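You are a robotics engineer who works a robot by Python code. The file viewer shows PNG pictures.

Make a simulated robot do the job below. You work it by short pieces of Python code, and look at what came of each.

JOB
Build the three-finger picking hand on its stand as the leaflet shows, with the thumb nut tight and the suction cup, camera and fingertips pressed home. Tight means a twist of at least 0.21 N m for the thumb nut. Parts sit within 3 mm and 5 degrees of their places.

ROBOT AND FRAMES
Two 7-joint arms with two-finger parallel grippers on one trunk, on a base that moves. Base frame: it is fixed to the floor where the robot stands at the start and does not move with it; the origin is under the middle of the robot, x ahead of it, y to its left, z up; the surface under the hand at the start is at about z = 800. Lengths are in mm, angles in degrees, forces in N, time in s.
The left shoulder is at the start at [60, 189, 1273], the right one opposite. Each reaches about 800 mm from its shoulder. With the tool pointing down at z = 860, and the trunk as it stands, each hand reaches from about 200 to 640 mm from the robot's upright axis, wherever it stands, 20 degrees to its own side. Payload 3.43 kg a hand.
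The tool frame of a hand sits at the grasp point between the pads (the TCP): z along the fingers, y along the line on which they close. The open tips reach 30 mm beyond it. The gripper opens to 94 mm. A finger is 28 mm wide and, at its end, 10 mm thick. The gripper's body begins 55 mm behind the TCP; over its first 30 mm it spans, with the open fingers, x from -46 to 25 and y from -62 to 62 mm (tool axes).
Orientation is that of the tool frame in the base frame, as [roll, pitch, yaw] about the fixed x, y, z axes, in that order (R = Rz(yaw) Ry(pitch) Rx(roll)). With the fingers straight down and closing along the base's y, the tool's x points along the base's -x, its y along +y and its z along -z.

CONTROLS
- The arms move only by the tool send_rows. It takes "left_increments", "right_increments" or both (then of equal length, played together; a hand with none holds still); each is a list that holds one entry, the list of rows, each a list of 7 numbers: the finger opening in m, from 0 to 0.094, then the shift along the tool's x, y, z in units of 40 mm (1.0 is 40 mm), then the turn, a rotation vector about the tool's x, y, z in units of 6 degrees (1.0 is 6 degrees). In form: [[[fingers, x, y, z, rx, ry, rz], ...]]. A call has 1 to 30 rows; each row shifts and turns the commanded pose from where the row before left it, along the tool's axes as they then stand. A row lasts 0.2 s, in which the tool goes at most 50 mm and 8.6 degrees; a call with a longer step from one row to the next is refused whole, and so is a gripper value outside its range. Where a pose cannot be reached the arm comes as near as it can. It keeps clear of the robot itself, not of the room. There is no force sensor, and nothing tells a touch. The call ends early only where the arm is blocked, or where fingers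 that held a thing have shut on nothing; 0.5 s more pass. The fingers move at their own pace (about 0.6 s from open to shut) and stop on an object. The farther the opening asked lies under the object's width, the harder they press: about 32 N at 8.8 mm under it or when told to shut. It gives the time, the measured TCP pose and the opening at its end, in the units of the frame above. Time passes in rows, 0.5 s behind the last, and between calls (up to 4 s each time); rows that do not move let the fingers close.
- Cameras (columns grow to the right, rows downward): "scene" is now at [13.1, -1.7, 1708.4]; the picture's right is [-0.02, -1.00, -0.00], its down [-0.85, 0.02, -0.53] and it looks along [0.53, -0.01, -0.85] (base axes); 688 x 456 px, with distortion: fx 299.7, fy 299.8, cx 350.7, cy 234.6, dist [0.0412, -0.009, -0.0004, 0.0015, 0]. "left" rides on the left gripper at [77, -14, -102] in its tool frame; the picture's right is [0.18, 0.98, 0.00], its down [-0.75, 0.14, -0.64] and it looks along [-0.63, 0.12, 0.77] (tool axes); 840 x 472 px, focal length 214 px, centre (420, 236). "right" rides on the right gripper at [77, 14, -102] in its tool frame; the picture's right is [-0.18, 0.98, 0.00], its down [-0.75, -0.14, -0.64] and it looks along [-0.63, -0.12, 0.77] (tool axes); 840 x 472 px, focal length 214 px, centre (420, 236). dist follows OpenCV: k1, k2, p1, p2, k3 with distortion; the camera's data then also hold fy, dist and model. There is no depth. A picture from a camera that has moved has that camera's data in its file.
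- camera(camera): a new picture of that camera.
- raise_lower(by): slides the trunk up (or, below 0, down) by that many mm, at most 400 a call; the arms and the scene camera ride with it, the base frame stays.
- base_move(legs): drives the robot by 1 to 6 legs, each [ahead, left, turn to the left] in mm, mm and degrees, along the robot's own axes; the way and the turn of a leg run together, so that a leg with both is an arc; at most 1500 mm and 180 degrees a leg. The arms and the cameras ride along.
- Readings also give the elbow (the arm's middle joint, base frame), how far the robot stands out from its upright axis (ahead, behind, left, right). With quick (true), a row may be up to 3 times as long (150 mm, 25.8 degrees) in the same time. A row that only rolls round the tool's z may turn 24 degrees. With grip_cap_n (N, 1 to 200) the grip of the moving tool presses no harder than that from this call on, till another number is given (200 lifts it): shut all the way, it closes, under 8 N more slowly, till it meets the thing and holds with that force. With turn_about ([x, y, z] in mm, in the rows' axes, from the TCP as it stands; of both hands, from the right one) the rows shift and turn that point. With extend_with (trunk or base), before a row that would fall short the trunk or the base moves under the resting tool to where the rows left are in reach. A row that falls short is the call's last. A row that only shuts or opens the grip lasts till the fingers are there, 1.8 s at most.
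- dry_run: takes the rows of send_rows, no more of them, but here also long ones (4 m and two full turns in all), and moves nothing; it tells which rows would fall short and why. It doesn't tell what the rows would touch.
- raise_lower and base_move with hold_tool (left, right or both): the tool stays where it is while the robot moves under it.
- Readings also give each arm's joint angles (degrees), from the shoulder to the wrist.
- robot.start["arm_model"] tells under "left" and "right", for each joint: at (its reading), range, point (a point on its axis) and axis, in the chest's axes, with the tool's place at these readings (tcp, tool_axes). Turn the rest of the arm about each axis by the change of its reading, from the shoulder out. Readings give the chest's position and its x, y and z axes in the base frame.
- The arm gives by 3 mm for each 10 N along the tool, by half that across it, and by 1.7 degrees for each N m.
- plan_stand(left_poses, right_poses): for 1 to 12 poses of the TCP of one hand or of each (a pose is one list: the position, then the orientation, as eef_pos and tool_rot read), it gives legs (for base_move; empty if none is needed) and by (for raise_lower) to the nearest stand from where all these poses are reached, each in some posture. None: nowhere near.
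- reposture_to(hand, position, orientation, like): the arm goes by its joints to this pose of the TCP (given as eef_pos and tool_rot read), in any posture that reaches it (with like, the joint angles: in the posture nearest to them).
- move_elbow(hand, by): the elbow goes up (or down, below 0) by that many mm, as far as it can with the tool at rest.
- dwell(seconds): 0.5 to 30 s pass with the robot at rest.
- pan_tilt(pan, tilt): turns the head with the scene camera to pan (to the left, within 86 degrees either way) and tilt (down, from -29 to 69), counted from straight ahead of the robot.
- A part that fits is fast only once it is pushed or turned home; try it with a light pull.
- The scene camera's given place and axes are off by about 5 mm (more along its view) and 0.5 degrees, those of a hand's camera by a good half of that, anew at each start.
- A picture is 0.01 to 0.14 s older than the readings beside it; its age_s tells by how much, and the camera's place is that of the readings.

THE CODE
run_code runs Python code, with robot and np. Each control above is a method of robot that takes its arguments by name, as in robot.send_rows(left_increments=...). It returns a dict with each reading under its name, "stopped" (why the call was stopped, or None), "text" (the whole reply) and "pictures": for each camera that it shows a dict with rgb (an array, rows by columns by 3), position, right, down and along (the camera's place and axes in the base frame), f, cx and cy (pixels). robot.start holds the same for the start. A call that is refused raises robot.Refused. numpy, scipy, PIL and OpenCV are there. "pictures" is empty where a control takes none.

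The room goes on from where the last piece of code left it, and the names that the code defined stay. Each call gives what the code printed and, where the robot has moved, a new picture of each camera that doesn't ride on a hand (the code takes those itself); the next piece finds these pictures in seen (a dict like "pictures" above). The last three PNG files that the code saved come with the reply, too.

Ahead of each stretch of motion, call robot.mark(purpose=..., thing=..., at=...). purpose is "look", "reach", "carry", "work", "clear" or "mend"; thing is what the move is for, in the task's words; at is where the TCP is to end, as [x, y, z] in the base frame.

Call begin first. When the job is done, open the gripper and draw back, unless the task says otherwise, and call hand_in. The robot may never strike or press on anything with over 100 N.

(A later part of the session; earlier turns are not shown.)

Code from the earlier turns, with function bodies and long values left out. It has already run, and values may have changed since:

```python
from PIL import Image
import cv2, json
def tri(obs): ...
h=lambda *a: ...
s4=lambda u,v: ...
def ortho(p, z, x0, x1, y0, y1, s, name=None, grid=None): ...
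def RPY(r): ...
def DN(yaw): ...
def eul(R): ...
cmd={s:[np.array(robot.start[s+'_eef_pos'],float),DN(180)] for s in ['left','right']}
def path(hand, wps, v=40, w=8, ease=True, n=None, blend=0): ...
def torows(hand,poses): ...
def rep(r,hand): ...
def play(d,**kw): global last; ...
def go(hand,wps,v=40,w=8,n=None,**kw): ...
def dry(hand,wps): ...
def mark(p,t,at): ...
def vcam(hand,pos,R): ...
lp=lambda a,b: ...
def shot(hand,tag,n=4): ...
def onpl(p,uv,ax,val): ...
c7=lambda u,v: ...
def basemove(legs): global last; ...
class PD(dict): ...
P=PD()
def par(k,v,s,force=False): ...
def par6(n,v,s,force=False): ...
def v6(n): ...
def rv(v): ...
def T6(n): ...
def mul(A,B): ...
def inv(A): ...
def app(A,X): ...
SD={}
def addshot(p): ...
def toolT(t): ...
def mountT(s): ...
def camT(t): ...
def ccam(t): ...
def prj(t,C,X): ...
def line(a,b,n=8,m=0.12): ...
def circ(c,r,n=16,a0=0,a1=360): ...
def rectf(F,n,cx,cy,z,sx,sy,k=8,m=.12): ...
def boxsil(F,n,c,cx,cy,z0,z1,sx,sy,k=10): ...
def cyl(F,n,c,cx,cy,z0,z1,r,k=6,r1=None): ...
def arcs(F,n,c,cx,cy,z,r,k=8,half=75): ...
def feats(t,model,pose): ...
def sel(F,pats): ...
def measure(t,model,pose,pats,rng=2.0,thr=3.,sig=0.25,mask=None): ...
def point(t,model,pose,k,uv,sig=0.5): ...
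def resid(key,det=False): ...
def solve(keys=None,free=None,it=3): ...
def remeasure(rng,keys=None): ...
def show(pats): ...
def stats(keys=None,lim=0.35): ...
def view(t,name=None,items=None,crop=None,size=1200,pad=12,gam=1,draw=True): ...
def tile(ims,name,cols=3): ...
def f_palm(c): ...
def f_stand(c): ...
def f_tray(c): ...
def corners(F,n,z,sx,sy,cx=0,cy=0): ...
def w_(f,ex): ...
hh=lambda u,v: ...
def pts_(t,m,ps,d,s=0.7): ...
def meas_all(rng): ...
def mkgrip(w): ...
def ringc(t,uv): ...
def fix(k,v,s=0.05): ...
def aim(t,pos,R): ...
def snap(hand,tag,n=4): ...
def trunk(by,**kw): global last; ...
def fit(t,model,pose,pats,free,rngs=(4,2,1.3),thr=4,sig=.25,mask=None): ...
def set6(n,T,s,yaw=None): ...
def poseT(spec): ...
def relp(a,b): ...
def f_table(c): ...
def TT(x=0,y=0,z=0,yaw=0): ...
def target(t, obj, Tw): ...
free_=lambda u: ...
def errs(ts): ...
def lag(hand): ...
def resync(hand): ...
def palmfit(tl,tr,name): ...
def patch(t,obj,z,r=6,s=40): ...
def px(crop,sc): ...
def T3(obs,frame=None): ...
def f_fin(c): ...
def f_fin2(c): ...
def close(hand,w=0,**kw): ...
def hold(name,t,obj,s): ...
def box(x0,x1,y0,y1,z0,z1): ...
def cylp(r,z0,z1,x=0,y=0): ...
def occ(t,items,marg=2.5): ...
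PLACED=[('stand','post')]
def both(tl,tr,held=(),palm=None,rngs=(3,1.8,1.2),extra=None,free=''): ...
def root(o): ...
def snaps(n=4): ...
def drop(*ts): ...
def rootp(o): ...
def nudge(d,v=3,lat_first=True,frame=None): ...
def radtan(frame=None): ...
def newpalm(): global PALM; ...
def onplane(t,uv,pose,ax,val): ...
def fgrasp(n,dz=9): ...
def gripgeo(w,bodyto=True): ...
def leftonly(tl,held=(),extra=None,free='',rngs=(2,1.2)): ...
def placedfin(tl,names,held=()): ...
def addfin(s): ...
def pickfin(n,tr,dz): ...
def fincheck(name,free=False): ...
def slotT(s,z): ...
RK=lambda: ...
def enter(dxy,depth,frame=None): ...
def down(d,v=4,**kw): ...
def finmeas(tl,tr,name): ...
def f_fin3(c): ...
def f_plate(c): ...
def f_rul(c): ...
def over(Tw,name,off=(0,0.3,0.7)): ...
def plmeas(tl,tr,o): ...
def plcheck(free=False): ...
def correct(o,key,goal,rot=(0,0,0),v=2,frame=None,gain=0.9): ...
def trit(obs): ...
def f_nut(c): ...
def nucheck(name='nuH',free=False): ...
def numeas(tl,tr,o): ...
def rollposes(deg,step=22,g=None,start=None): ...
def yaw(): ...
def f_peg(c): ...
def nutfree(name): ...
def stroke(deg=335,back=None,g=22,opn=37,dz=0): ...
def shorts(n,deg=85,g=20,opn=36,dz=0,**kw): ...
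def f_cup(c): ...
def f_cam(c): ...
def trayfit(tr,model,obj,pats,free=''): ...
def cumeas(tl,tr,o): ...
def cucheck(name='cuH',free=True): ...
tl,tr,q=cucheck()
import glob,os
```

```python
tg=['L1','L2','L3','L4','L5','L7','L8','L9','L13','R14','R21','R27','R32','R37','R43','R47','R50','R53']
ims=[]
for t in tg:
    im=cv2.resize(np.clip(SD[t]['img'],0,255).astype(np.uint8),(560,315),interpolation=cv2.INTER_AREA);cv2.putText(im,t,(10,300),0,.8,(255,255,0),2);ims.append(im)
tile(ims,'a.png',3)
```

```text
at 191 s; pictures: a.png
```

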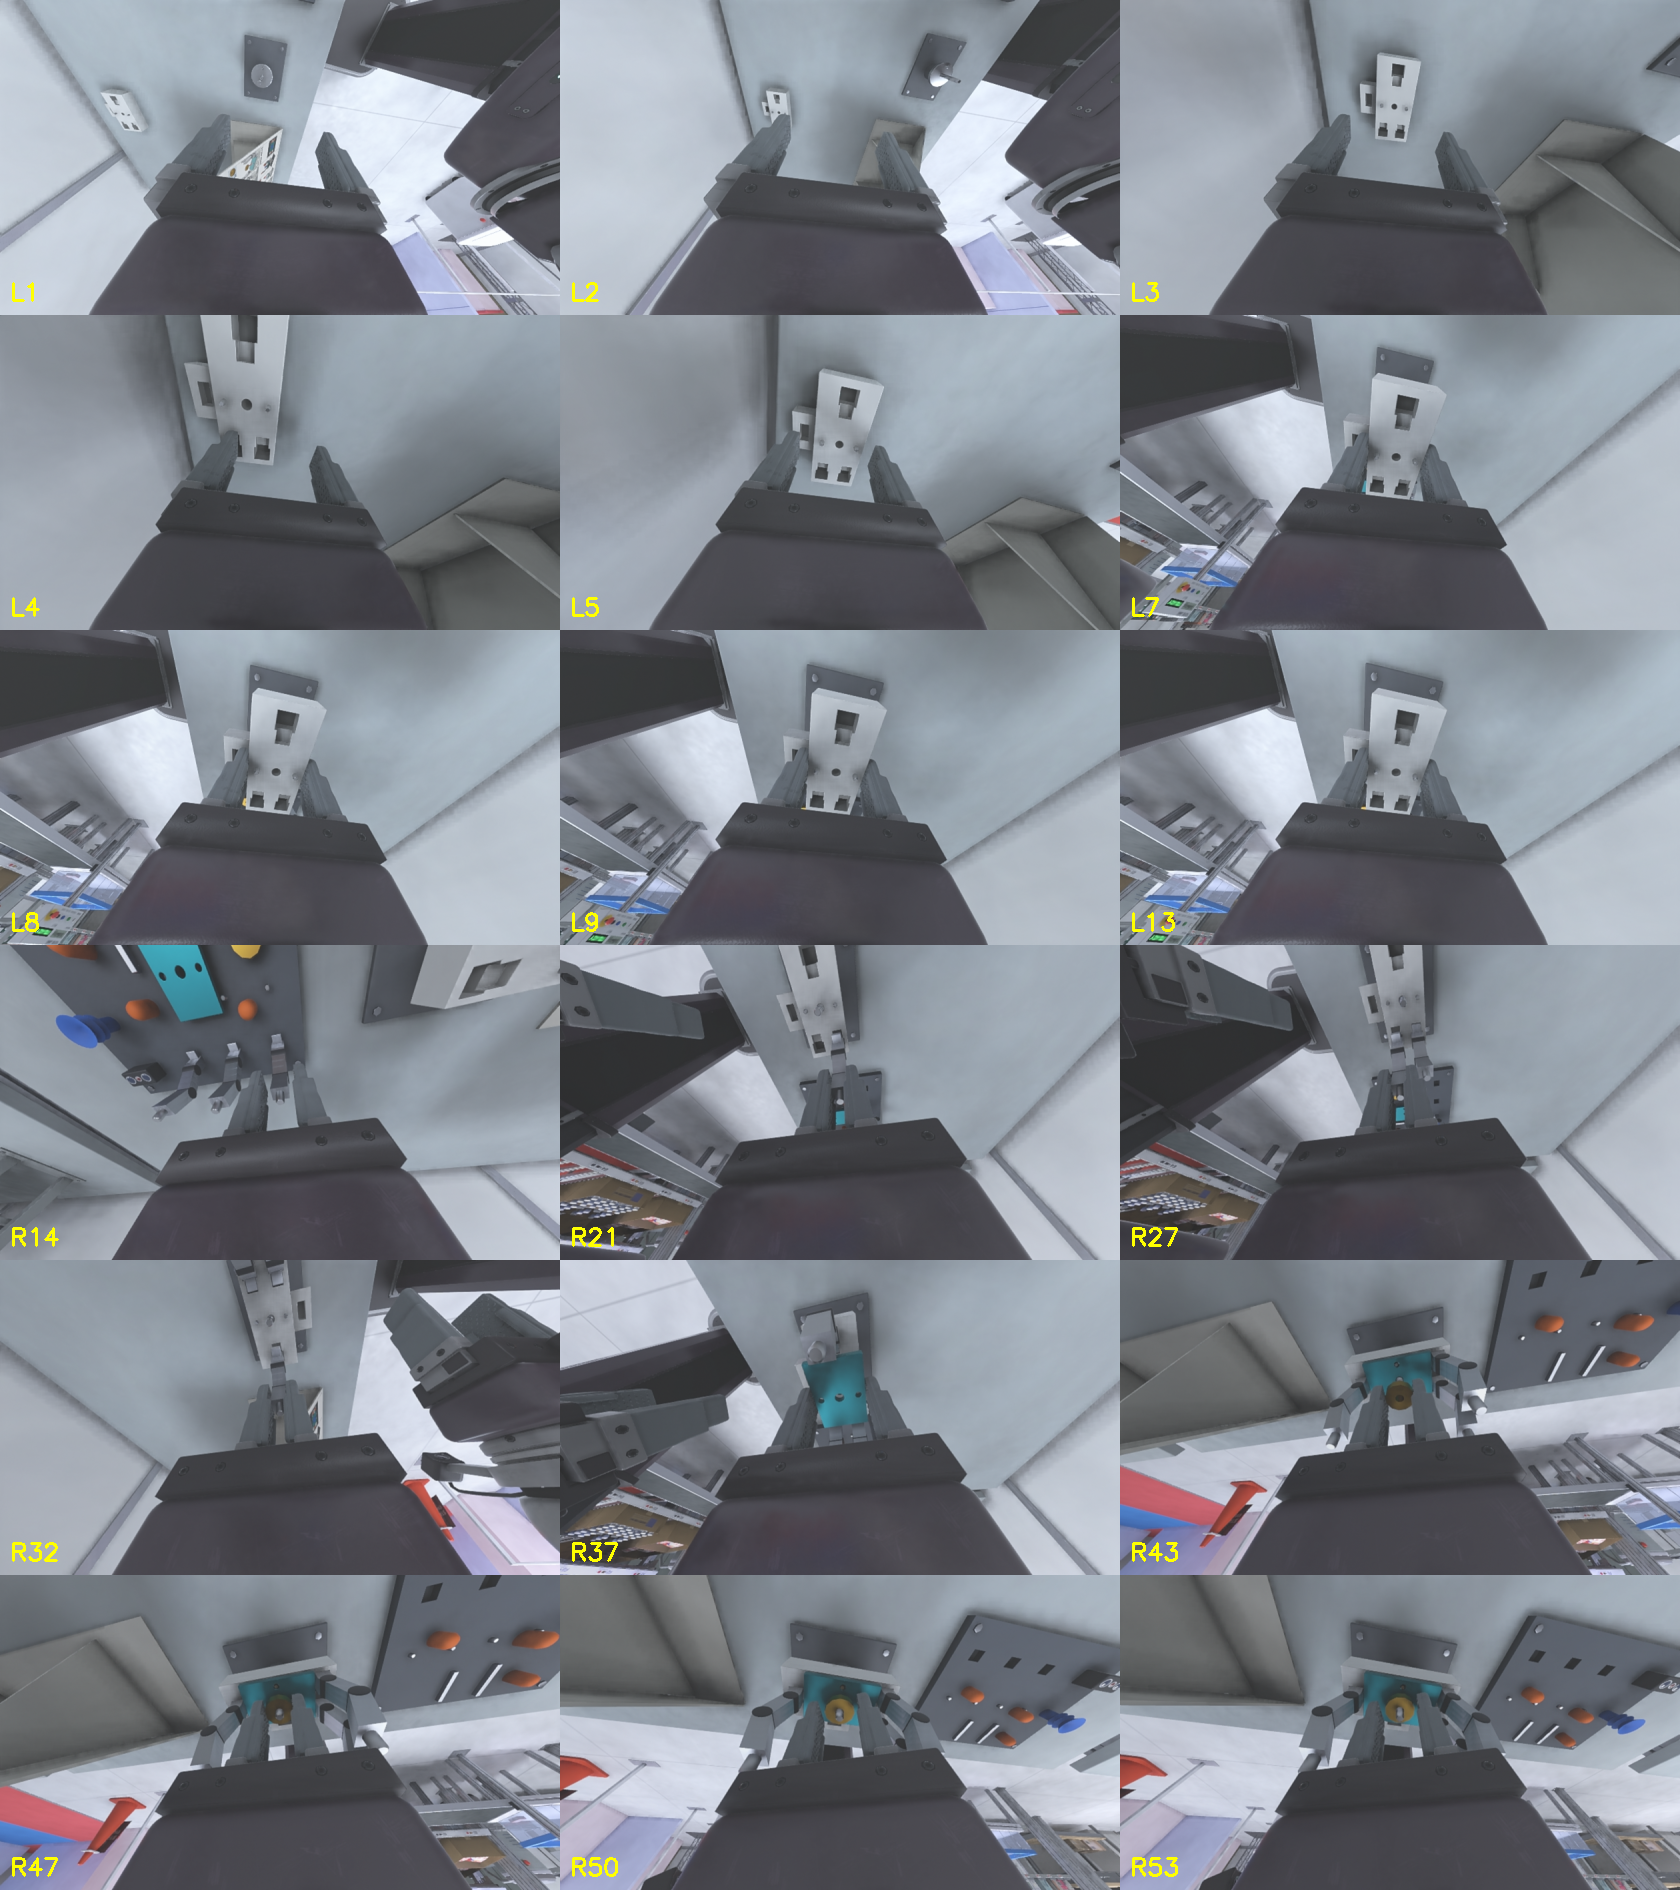

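```python
im=view('L0',None,[],crop=(525,140,735,230),size=1700)[::-1,::-1];Image.fromarray(np.ascontiguousarray(im)).save('a.png')
im=view('R60',None,[],crop=(590,0,840,110),size=1700)[::-1,::-1];Image.fromarray(np.ascontiguousarray(im)).save('b.png')
view('R63','c.png',[],crop=(10,90,310,260),size=1700,gam=.7)
```

```text
at 191 s; pictures: a.png, b.png, c.png
```

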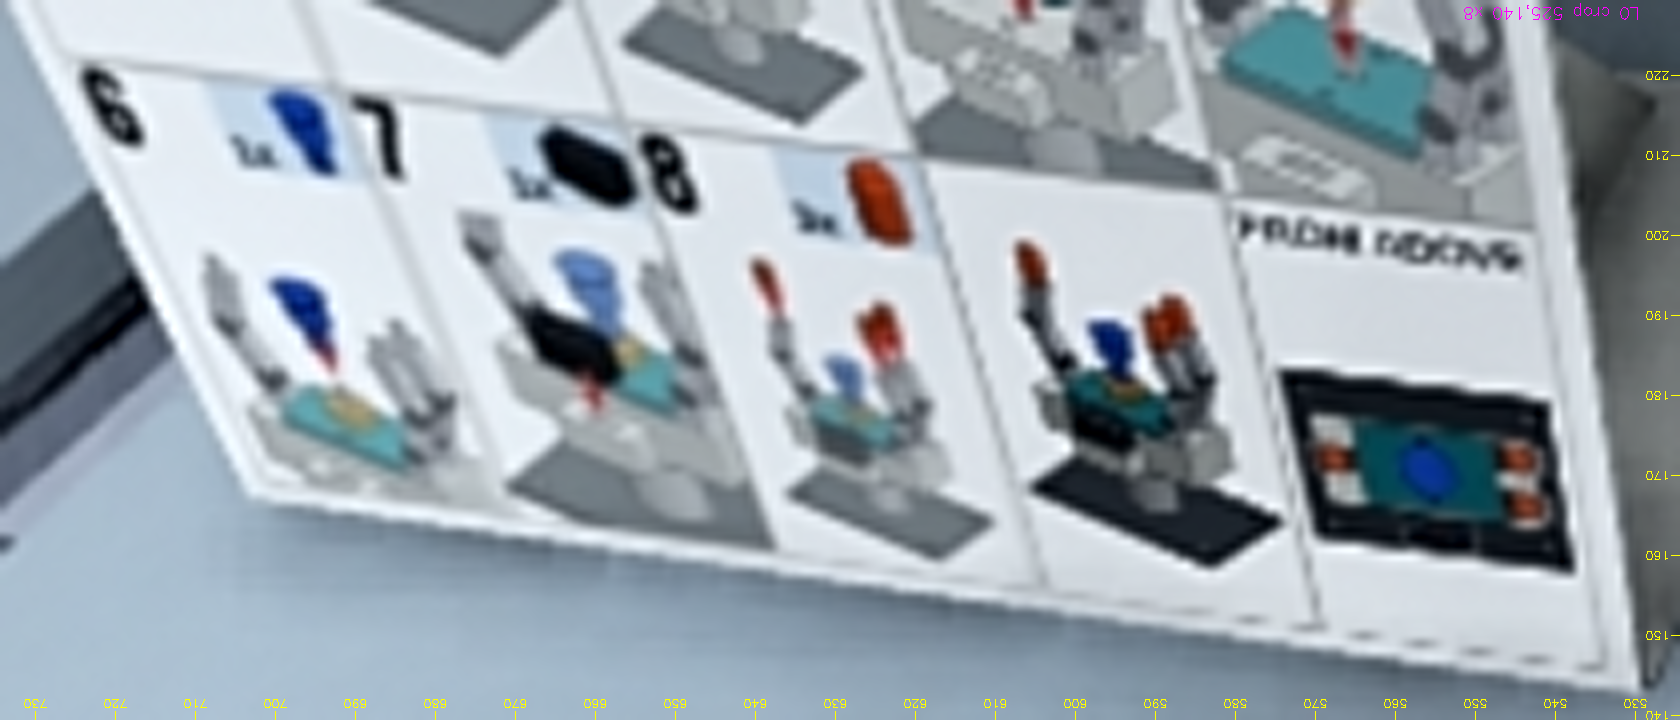

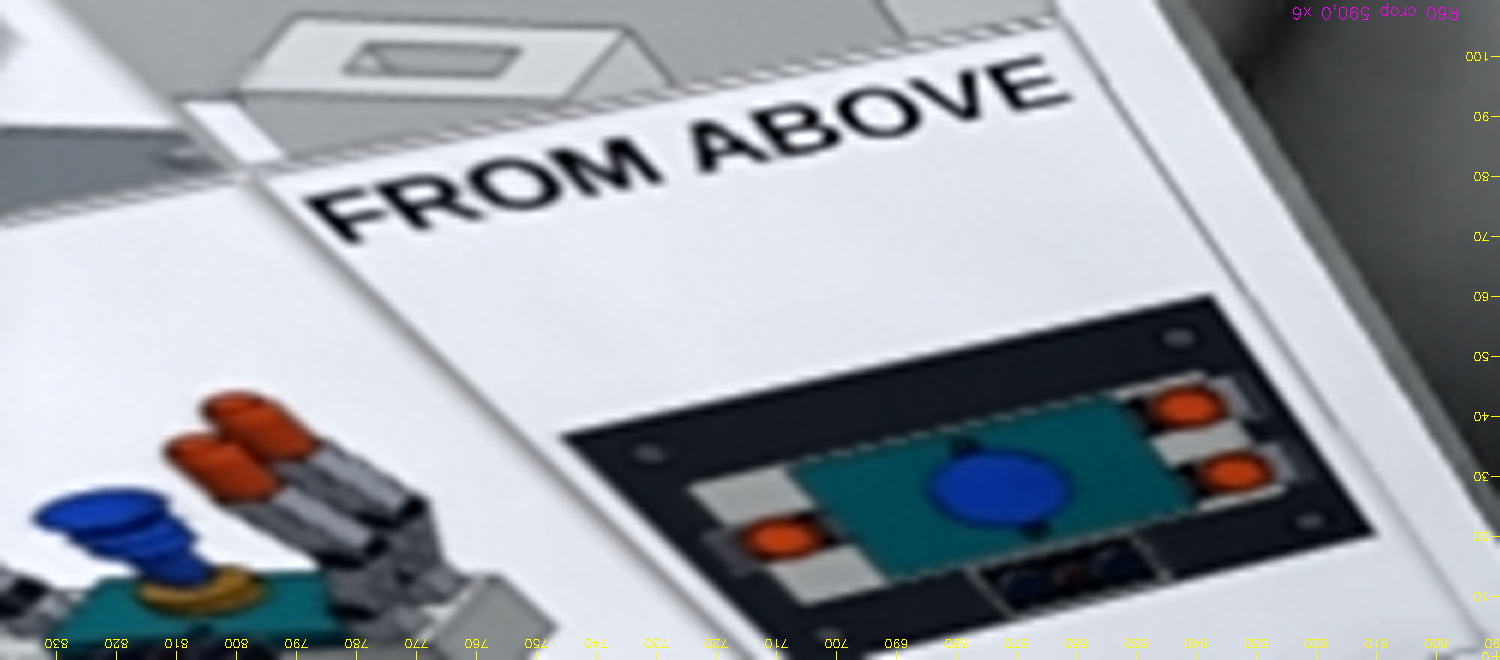

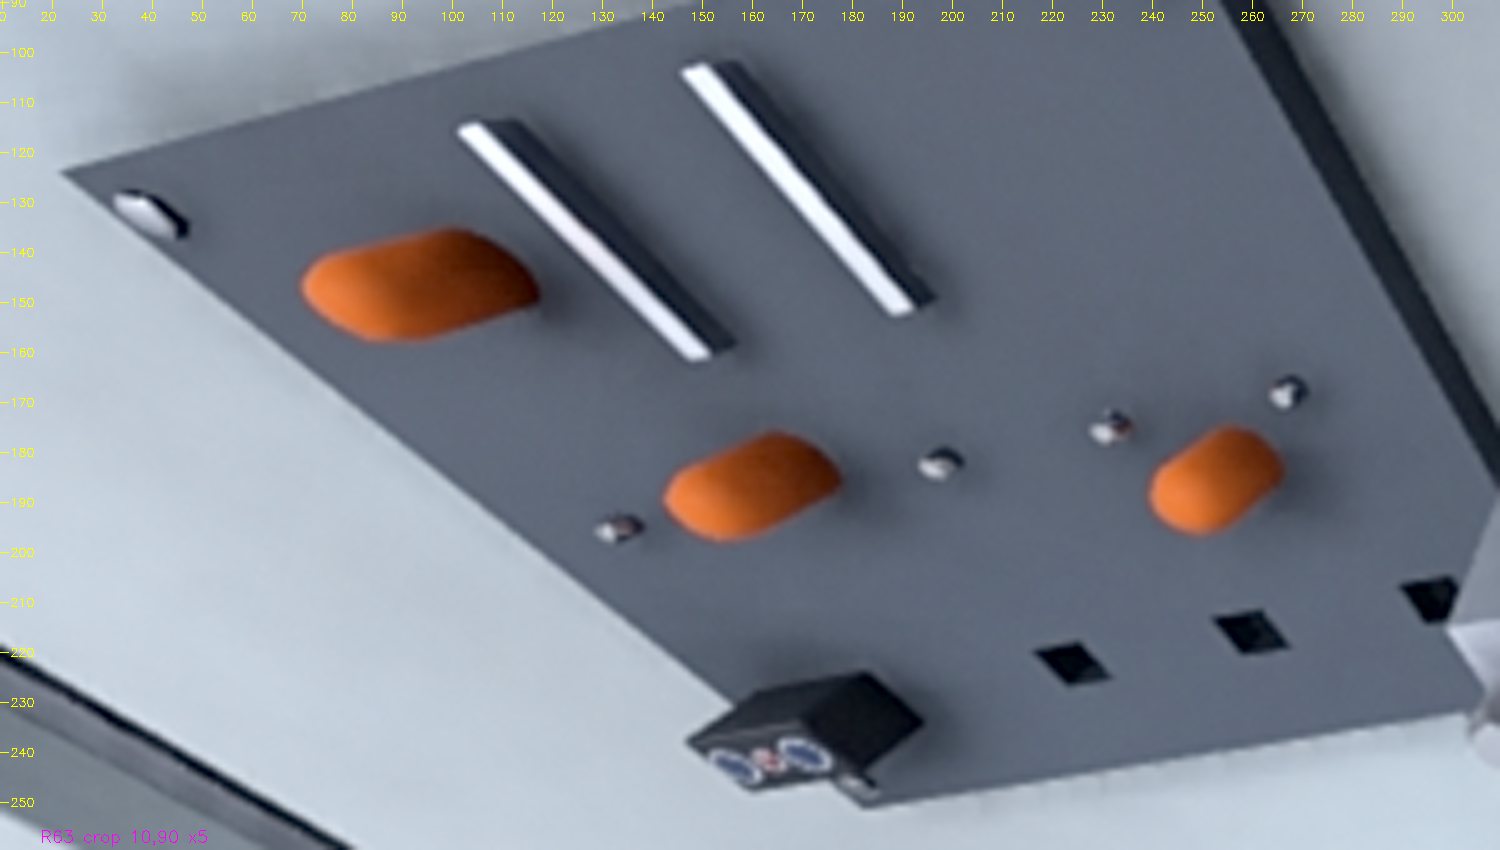

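```python
view('R60','a.png',[],crop=(760,0,840,52),size=1700,gam=.8)
view('R61','b.png',[],crop=(760,0,840,52),size=1700,gam=.8)
show('fi.* fn.* f.* pl.* nu.* pa.* pm.*'); print([k for k in P if not k.startswith('s')][:400])
```

```text
fi.tl=20.26(0.09)  fi.tw=6.01(0.03)  fi.k1=18.25(0.17)  fi.k2x=14.46(0.10)  fi.k2z=50.60(0.17)  fi.kr=7.33(0.02)  fi.ky=8.17(0.04)  fi.tx=6.88(0.20)  fi.tz=89.85(0.20)  fi.hw=8.11(0.02)  fi.hd=6.86(0.04)  fi.rd=6.97(0.03)  fi.pr=3.00(0.50)  fi.ph=10.00(2.00)  fi.d=17.42(0.18)  fi.dd=-0.08(0.10)  fi.pd=7.11(0.03)  fi.rx=-2.51(0.08)


pl.W=52.05(0.08)  pl.L=77.91(0.09)  pl.hr=4.48(0.04)  pl.pr=2.94(0.03)  pl.po=18.97(0.04)  pl.t=8.00(3.00)
nu.a=14.66(0.03)  nu.hr=4.03(0.04)  nu.t=8.80(0.10)
pa.L=123.90(0.07)  pa.W=55.96(0.04)  pa.H=35.48(0.06)  pa.hr=4.47(0.02)  pa.sx=16.74(0.03)  pa.sy=14.57(0.15)  pa.so=48.07(0.08)  pa.sf=15.03(0.02)  pa.tw=12.86(0.05)  pa.ty=29.00(0.05)  pa.shz=-14.04(0.05)  pa.shx=53.92(0.05)  pa.shy=43.83(0.05)  pa.px=41.03(0.04)  pa.pw=9.92(0.08)  pa.pl=19.98(0.07)  pa.pin=18.30(1.00)  pa.pinh=6.00(3.00)

['mleft.x', 'mleft.y', 'mleft.z', 'mleft.rx', 'mleft.ry', 'mleft.rz', 'fleft', 'mright.x', 'mright.y', 'mright.z', 'mright.rx', 'mright.ry', 'mright.rz', 'fright', 'c0', 'pa.L', 'pa.W', 'pa.H', 'pa.hr', 'pa.sx', 'pa.sy', 'pa.so', 'pa.sf', 'pa.tw', 'pa.ty', 'pa.shz', 'pa.shx', 'pa.shy', 'pa.px', 'pa.pw', 'pa.pl', 'pa.pin', 'pa.pinh', 'palm0.x', 'palm0.y', 'palm0.z', 'palm0.rx', 'palm0.ry', 'palm0.rz', 'tr.sx', 'tr.sy', 'tr.th', 'tray.x', 'tray.y', 'tray.z', 'tray.rx', 'tray.ry', 'tray.rz', 'g.tz', 'g.tw', 'g.dw', 'g.sx', 'g.sz', 'g.sy1', 'g.sy2', 'g.ex', 'g.ez', 'palm1.x', 'palm1.y', 'palm1.z', 'palm1.rx', 'palm1.ry', 'palm1.rz', 'palm2.x', 'palm2.y', 'palm2.z', 'palm2.rx', 'palm2.ry', 'palm2.rz', 'palmH.x', 'palmH.y',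 'palmH.z', 'palmH.rx', 'palmH.ry', 'palmH.rz', 'tb.f', 'tb.b', 'tb.r', 'palmH2.x', 'palmH2.y', 'palmH2.z', 'palmH2.rx', 'palmH2.ry', 'palmH2.rz', 'palmH3.x', 'palmH3.y', 'palmH3.z', 'palmH3.rx', 'palmH3.ry', 'palmH3.rz', 'palmH4.x', 'palmH4.y', 'palmH4.z', 'palmH4.rx', 'palmH4.ry', 'palmH4.rz', 'palmH5.x', 'palmH5.y', 'palmH5.z', 'palmH5.rx', 'palmH5.ry', 'palmH5.rz', 'palmH6.x', 'palmH6.y', 'palmH6.z', 'palmH6.rx', 'palmH6.ry', 'palmH6.rz', 'palmH7.x', 'palmH7.y', 'palmH7.z', 'palmH7.rx', 'palmH7.ry', 'palmH7.rz', 'palmH8.x', 'palmH8.y', 'palmH8.z', 'palmH8.rx', 'palmH8.ry', 'palmH8.rz', 'palmH9.x', 'palmH9.y', 'palmH9.z', 'palmH9.rx', 'palmH9.ry', 'palmH9.rz', 'palm.x', 'palm.y', 'palm.z', 'palm.rx', 'palm.ry', 'palm.rz', 'fi.tl', 'fi.tw', 'fi.k1', 'fi.k2x', 'fi.k2z', 'fi.kr', 'fi.ky', 'fi.tx', 'fi.tz', 'fi.hw', 'fi.hd', 'fi.rd', 'fi.pr', 'fi.ph', 'fi.d', 'f1.x', 'f1.y', 'f1.z', 'f1.rx', 'f1.ry', 'f1.rz', 'f2.x', 'f2.y', 'f2.z', 'f2.rx', 'f2.ry', 'f2.rz', 'f3.x', 'f3.y', 'f3.z', 'f3.rx', 'f3.ry', 'f3.rz', 'fi.dd', 'fi.pd', 'f1H.x', 'f1H.y', 'f1H.z', 'f1H.rx', 'f1H.ry', 'f1H.rz', 'fi.rx', 'palm_1.x', 'palm_1.y', 'palm_1.z', 'palm_1.rx', 'palm_1.ry', 'palm_1.rz', 'palm_2.x', 'palm_2.y', 'palm_2.z', 'palm_2.rx', 'palm_2.ry', 'palm_2.rz', 'fB.x', 'fB.y', 'fB.z', 'fB.rx', 'fB.ry', 'fB.rz', 'f2H.x', 'f2H.y', 'f2H.z', 'f2H.rx', 'f2H.ry', 'f2H.rz', 'palm_3.x', 'palm_3.y', 'palm_3.z', 'palm_3.rx', 'palm_3.ry', 'palm_3.rz', 'palm_4.x', 'palm_4.y', 'palm_4.z', 'palm_4.rx', 'palm_4.ry', 'palm_4.rz', 'fA.x', 'fA.y', 'fA.z', 'fA.rx', 'fA.ry', 'fA.rz', 'f3H.x', 'f3H.y', 'f3H.z', 'f3H.rx', 'f3H.ry', 'f3H.rz', 'palm_5.x', 'palm_5.y', 'palm_5.z', 'palm_5.rx', 'palm_5.ry', 'palm_5.rz', 'fT.x', 'fT.y', 'fT.z', 'fT.rx', 'fT.ry', 'fT.rz', 'pl.W', 'pl.L', 'pl.hr', 'pl.pr', 'pl.po', 'pl.t',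 'plate0.x', 'plate0.y', 'plate0.z', 'plate0.rx', 'plate0.ry', 'plate0.rz', 'palm_6.x', 'palm_6.y', 'palm_6.z', 'palm_6.rx', 'palm_6.ry', 'palm_6.rz', 'plH.x', 'plH.y', 'plH.z', 'plH.rx', 'plH.ry', 'plH.rz', 'plate.x', 'plate.y', 'plate.z', 'plate.rx', 'plate.ry', 'plate.rz', 'nu.a', 'nu.hr', 'nu.t', 'nut0.x', 'nut0.y', 'nut0.z', 'nut0.rx', 'nut0.ry', 'nut0.rz', 'palm_7.x', 'palm_7.y', 'palm_7.z', 'palm_7.rx', 'palm_7.ry', 'palm_7.rz', 'nuH.x', 'nuH.y', 'nuH.z', 'nuH.rx', 'nuH.ry', 'nuH.rz', 'nuH2.x', 'nuH2.y', 'nuH2.z', 'nuH2.rx', 'nuH2.ry', 'nuH2.rz', 'pg.r', 'pg.h', 'pg.c', 'pgA.x', 'pgA.y', 'pgA.z', 'pgA.rx', 'pgA.ry', 'pgA.rz', 'pgB.x', 'pgB.y', 'pgB.z', 'pgB.rx', 'pgB.ry', 'pgB.rz', 'pgT.x', 'pgT.y', 'pgT.z', 'pgT.rx', 'pgT.ry', 'pgT.rz', 'nutA.x', 'nutA.y', 'nutA.z', 'nutA.rx', 'nutA.ry', 'nutA.rz', 'cu.lr', 'cu.h', 'cu.sr', 'cu.b1', 'cu.z1', 'cu.b2', 'cu.z2', 'cup0.x', 'cup0.y', 'cup0.z', 'cup0.rx', 'cup0.ry', 'cup0.rz', 'ca.W', 'ca.L', 'ca.H', 'ca.tl', 'cam0.x', 'cam0.y', 'cam0.z', 'cam0.rx', 'cam0.ry', 'cam0.rz', 'palm_8.x', 'palm_8.y', 'palm_8.z', 'palm_8.rx', 'palm_8.ry', 'palm_8.rz', 'cuH.x', 'cuH.y', 'cuH.z', 'cuH.rx', 'cuH.ry', 'cuH.rz']
at 191 s; pictures: a.png, b.png
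```

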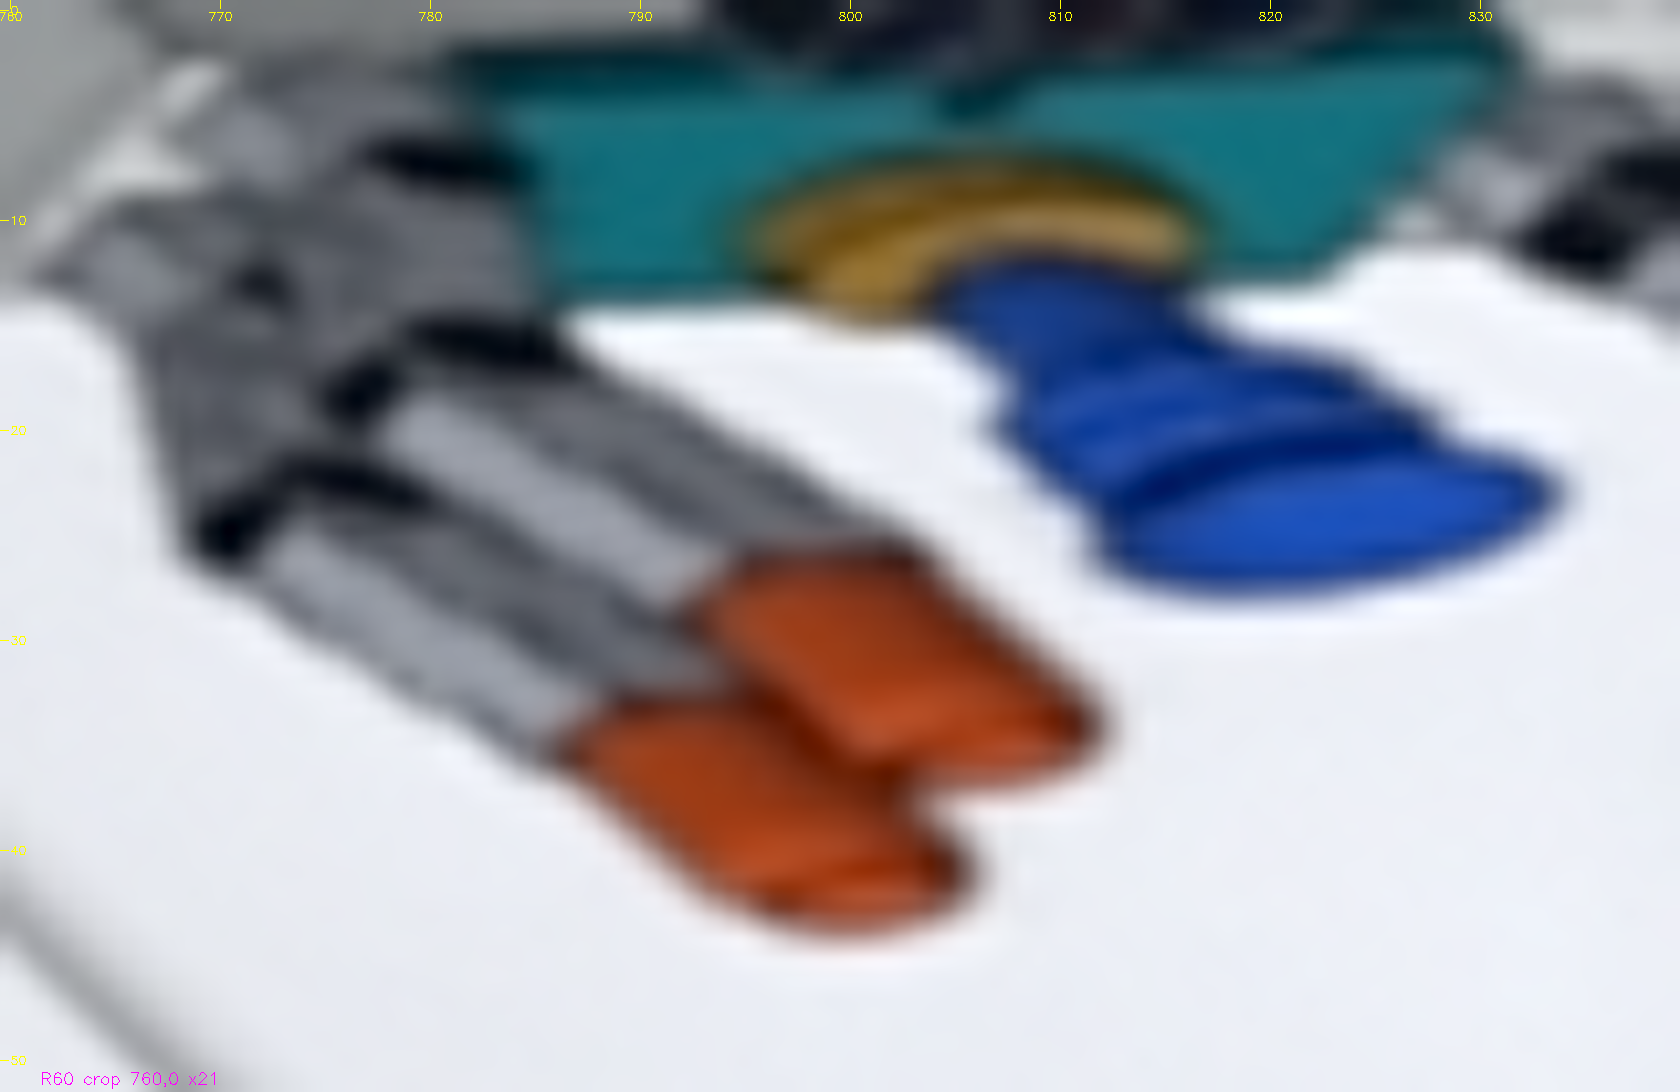

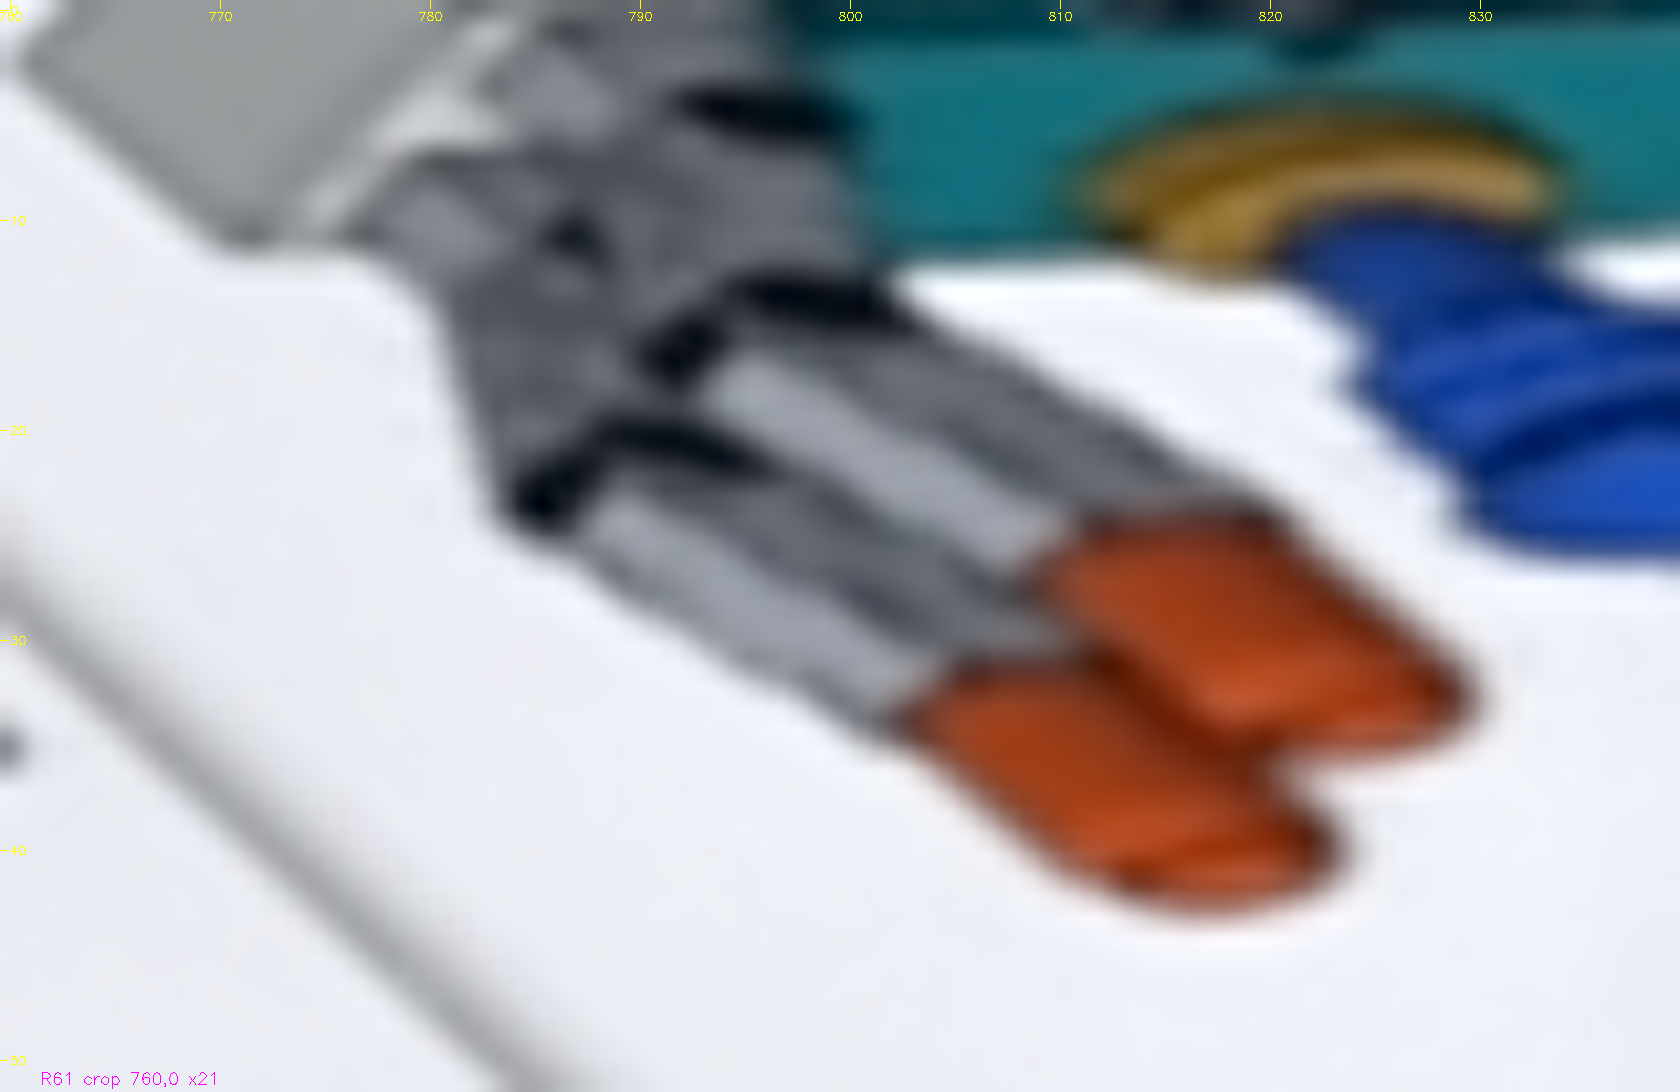

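```python
mark('work','suction cup',cmd['right'][0]-[0,0,4.5])
down(4.5,2.5)
tl,tr,q=cucheck()
view(tl,'a.png',crop=(590,150,700,260))
```

```text
right t 192.0 pos [438.4 206.2 982.2] rot [179.6, 0.3, -176.6] w 30.2 | read-cmd [-0.1  -0.14 11.9 ] [ 0.36  0.04 -0.09] stopped None
L64/palm 0.35 L64/stand 0.09 L64/table 0.27 R64/palm 0.41 R64/stand 0.15 R64/tray 0.07 L64/cup 0.26 R64/cup 0.17 R64/plate 0.59 L64/plate 0.25 L64/nut 0.30 R64/nut 0.21
palm_8 in stand [-0.16  0.42 88.96  0.07  0.06 -0.09] +- [0.06 0.06 0.07 0.03 0.03 0.07]
R64 [-0.1  -0.06  0.36 -0.02 -0.06  0.02] fit-read [-0.04  0.01 -0.74] fit-cmd [-0.14 -0.12 11.16] [ 0.35 -0.06 -0.01]
cuH@R64 in stand [  0.51  -0.04 157.1    0.76   0.98  -3.39] +- [0.23 0.22 0.16 0.31 0.28 0.02]
bottom in stand [ -0.15   0.53 116.42]
cuH.x=-0.62(0.25)  cuH.y=0.37(0.22)  cuH.z=-18.05(0.23)  cuH.rx=-0.43(0.32)  cuH.ry=-1.31(0.28)  cuH.rz=176.51(-1.00)
at 192 s; pictures: scene, a.png
```

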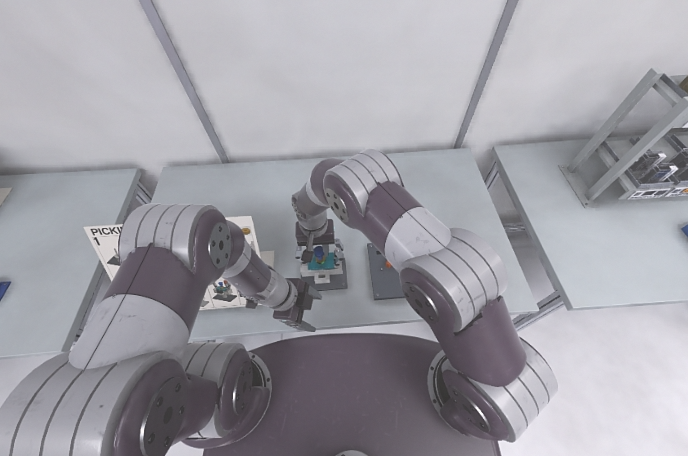

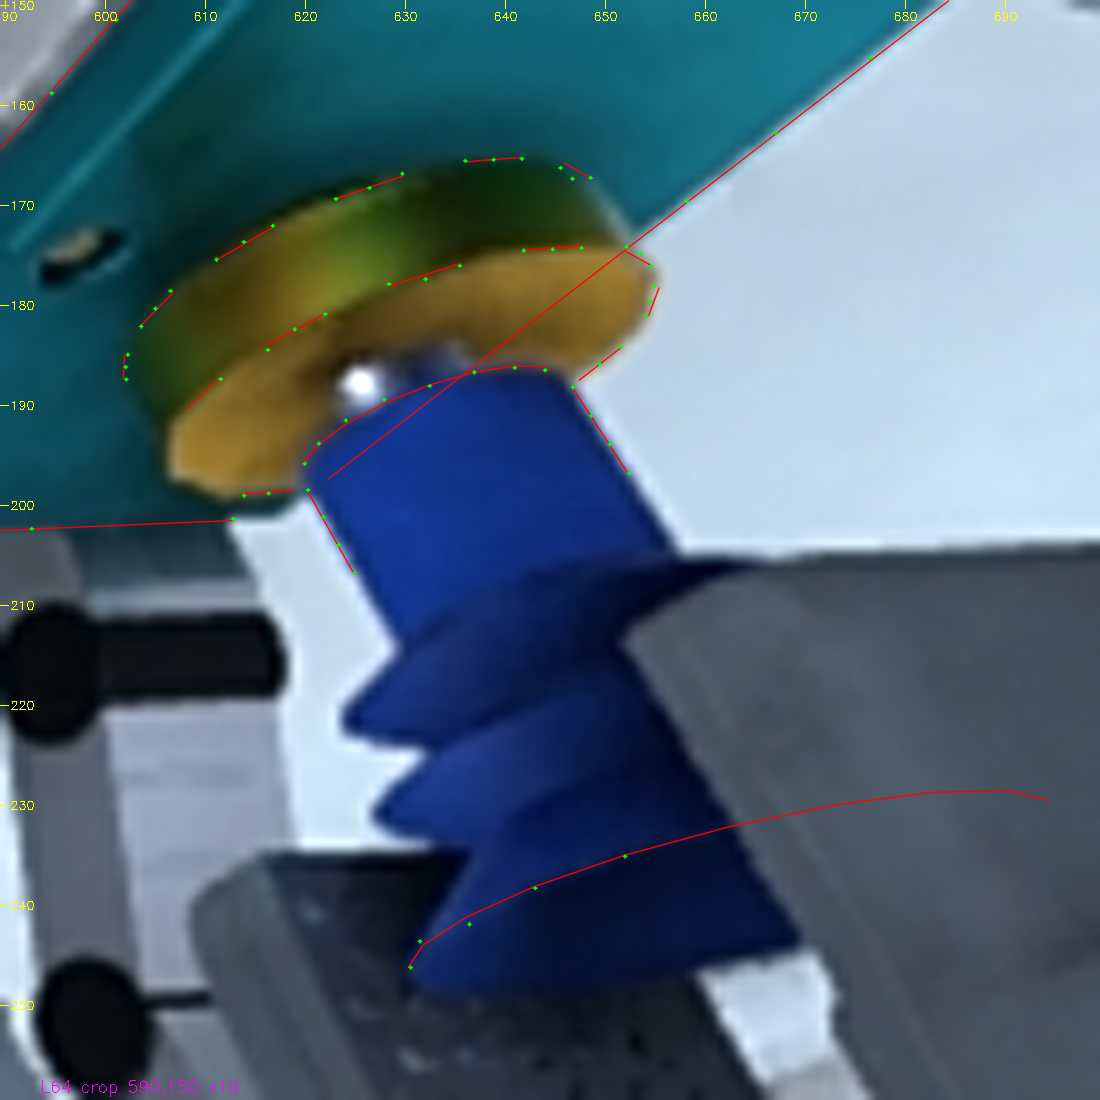

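```python
mark('work','suction cup',cmd['right'][0]+[0,0,12.8])
down(-12.8,5)
tl,tr,q=cucheck()
view(tl,'a.png',crop=(590,150,700,260))
```

```text
right t 193.0 pos [438.5 206.2 982.2] rot [179.7, 0.2, -176.5] w 30.2 | read-cmd [-0.   -0.14 -0.9 ] [0.26 0.14 0.01] stopped None
L65/palm 0.35 L65/stand 0.10 L65/table 0.22 R65/palm 0.39 R65/stand 0.15 R65/tray 0.08 L65/cup 0.39 R65/cup 0.17 R65/plate 0.59 L65/plate 0.24 L65/nut 0.43 R65/nut 0.19
palm_8 in stand [-0.1   0.46 88.96  0.06  0.06 -0.08] +- [0.06 0.06 0.07 0.03 0.03 0.06]
R65 [-0.21 -0.18 -0.13  0.04 -0.03  0.04] fit-read [-0.15  0.03 -0.6 ] fit-cmd [-0.15 -0.11 -1.5 ] [0.28 0.17 0.  ]
cuH@R65 in stand [  0.48  -0.11 157.2    0.97   1.01  -3.38] +- [0.24 0.23 0.16 0.32 0.29 0.02]
bottom in stand [ -0.2    0.62 116.53]
cuH.x=-0.66(0.25)  cuH.y=0.44(0.22)  cuH.z=-18.09(0.23)  cuH.rx=-0.71(0.32)  cuH.ry=-1.11(0.28)  cuH.rz=176.51(-1.00)
at 193 s; pictures: scene, a.png
```

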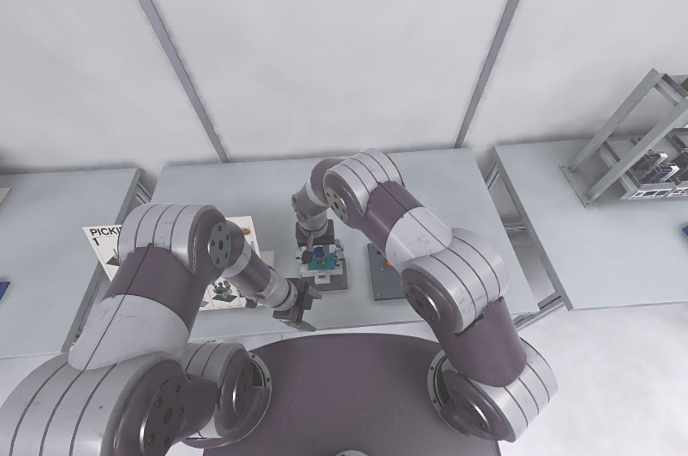

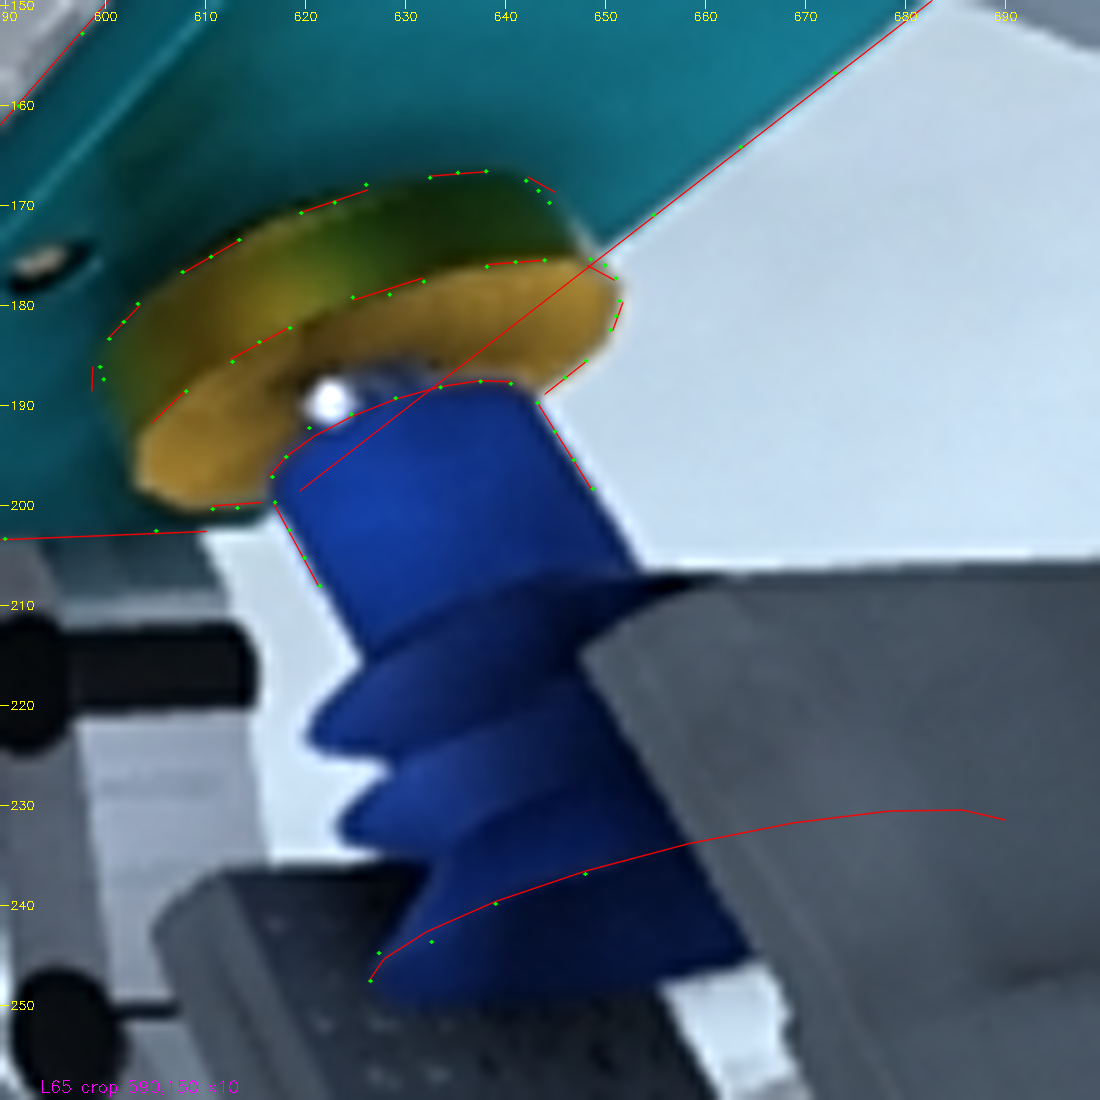

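```python
set6('cup',poseT('cuH@'+tr),[.5,.5,.5,1,1,-1]);PLACED.append(('cup','cup'))
good=[]
for t in SD:
    try:
        C=camT(t);c=app(inv(C),T6('cam0')[0]);u=prj(t,C,T6('cam0')[0][None])[0]
    except Exception as e: continue
    if c[2]>0 and 10<u[0]<835 and 5<u[1]<460 and occ(t,[])(u): good.append((t,round(c[2]),u.round(), np.round(C[0]-T6('cam0')[0])))
for g in good: print(g)
```

```text
('L0', 471, array([266., 183.]), array([-273.,  289.,  438.]))
('R0', 438, array([434., 157.]), array([-161.,   -1.,  439.]))
('R3', 447, array([375., 164.]), array([-151.,  123.,  440.]))
('R4', 447, array([374., 164.]), array([-151.,  122.,  440.]))
('R5', 446, array([375., 164.]), array([-151.,  122.,  439.]))
('R6', 448, array([375., 164.]), array([-154.,  122.,  439.]))
('R7', 446, array([375., 164.]), array([-151.,  122.,  439.]))
('R8', 447, array([375., 164.]), array([-153.,  122.,  439.]))
('R9', 447, array([375., 164.]), array([-152.,  122.,  439.]))
('R10', 446, array([375., 164.]), array([-151.,  122.,  439.]))
('R11', 445, array([374., 163.]), array([-149.,  123.,  439.]))
('R12', 447, array([375., 164.]), array([-152.,  122.,  439.]))
('R13', 248, array([248., 177.]), array([-80., 211., 234.]))
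('R14', 202, array([210., 199.]), array([-79., 209., 178.]))
('R26', 227, array([289., 169.]), array([-73., 149., 220.]))
('R31', 221, array([341., 163.]), array([-73.,  90., 219.]))
('R42', 137, array([ 83., 159.]), array([-175.,  134.,  136.]))
('R48', 288, array([142., 255.]), array([-160.,  394.,  204.]))
('R49', 207, array([825., 163.]), array([ -8., 402., 203.]))
('R50', 208, array([824., 163.]), array([ -8., 402., 203.]))
('R51', 205, array([829., 163.]), array([ -9., 401., 203.]))
('R52', 208, array([824., 163.]), array([ -9., 402., 203.]))
('R53', 208, array([824., 165.]), array([ -8., 402., 203.]))
('R58', 213, array([432., 241.]), array([-142.,    4.,  159.]))
('R59', 193, array([432., 261.]), array([-140.,    6.,  134.]))
('R60', 329, array([177., 232.]), array([-159.,  395.,  256.]))
('R61', 323, array([173., 235.]), array([-159.,  394.,  249.]))
('R62', 318, array([168., 238.]), array([-160.,  395.,  242.]))
('R63', 314, array([165., 240.]), array([-160.,  394.,  240.]))
('R64', 314, array([165., 240.]), array([-160.,  394.,  240.]))
('R65', 315, array([166., 240.]), array([-160.,  394.,  240.]))
at 193 s; pictures: none, as the robot has not moved
```

```python
TG=['R13','R14','R26','R31','R42','R58','R65','R53','R0']
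tile([view(t,None,[('cam','cam0','s* v*')],size=560,draw=False,gam=.55,pad=8) for t in TG],'a.png')
tile([view(t,None,[('cam','cam0','s* v* _s*')],size=560,gam=.55,pad=8) for t in TG],'b.png')
view('R32','c.png',[],crop=(540,0,840,400),size=1200,gam=.7)
```

```text
at 193 s; pictures: a.png, b.png, c.png
```

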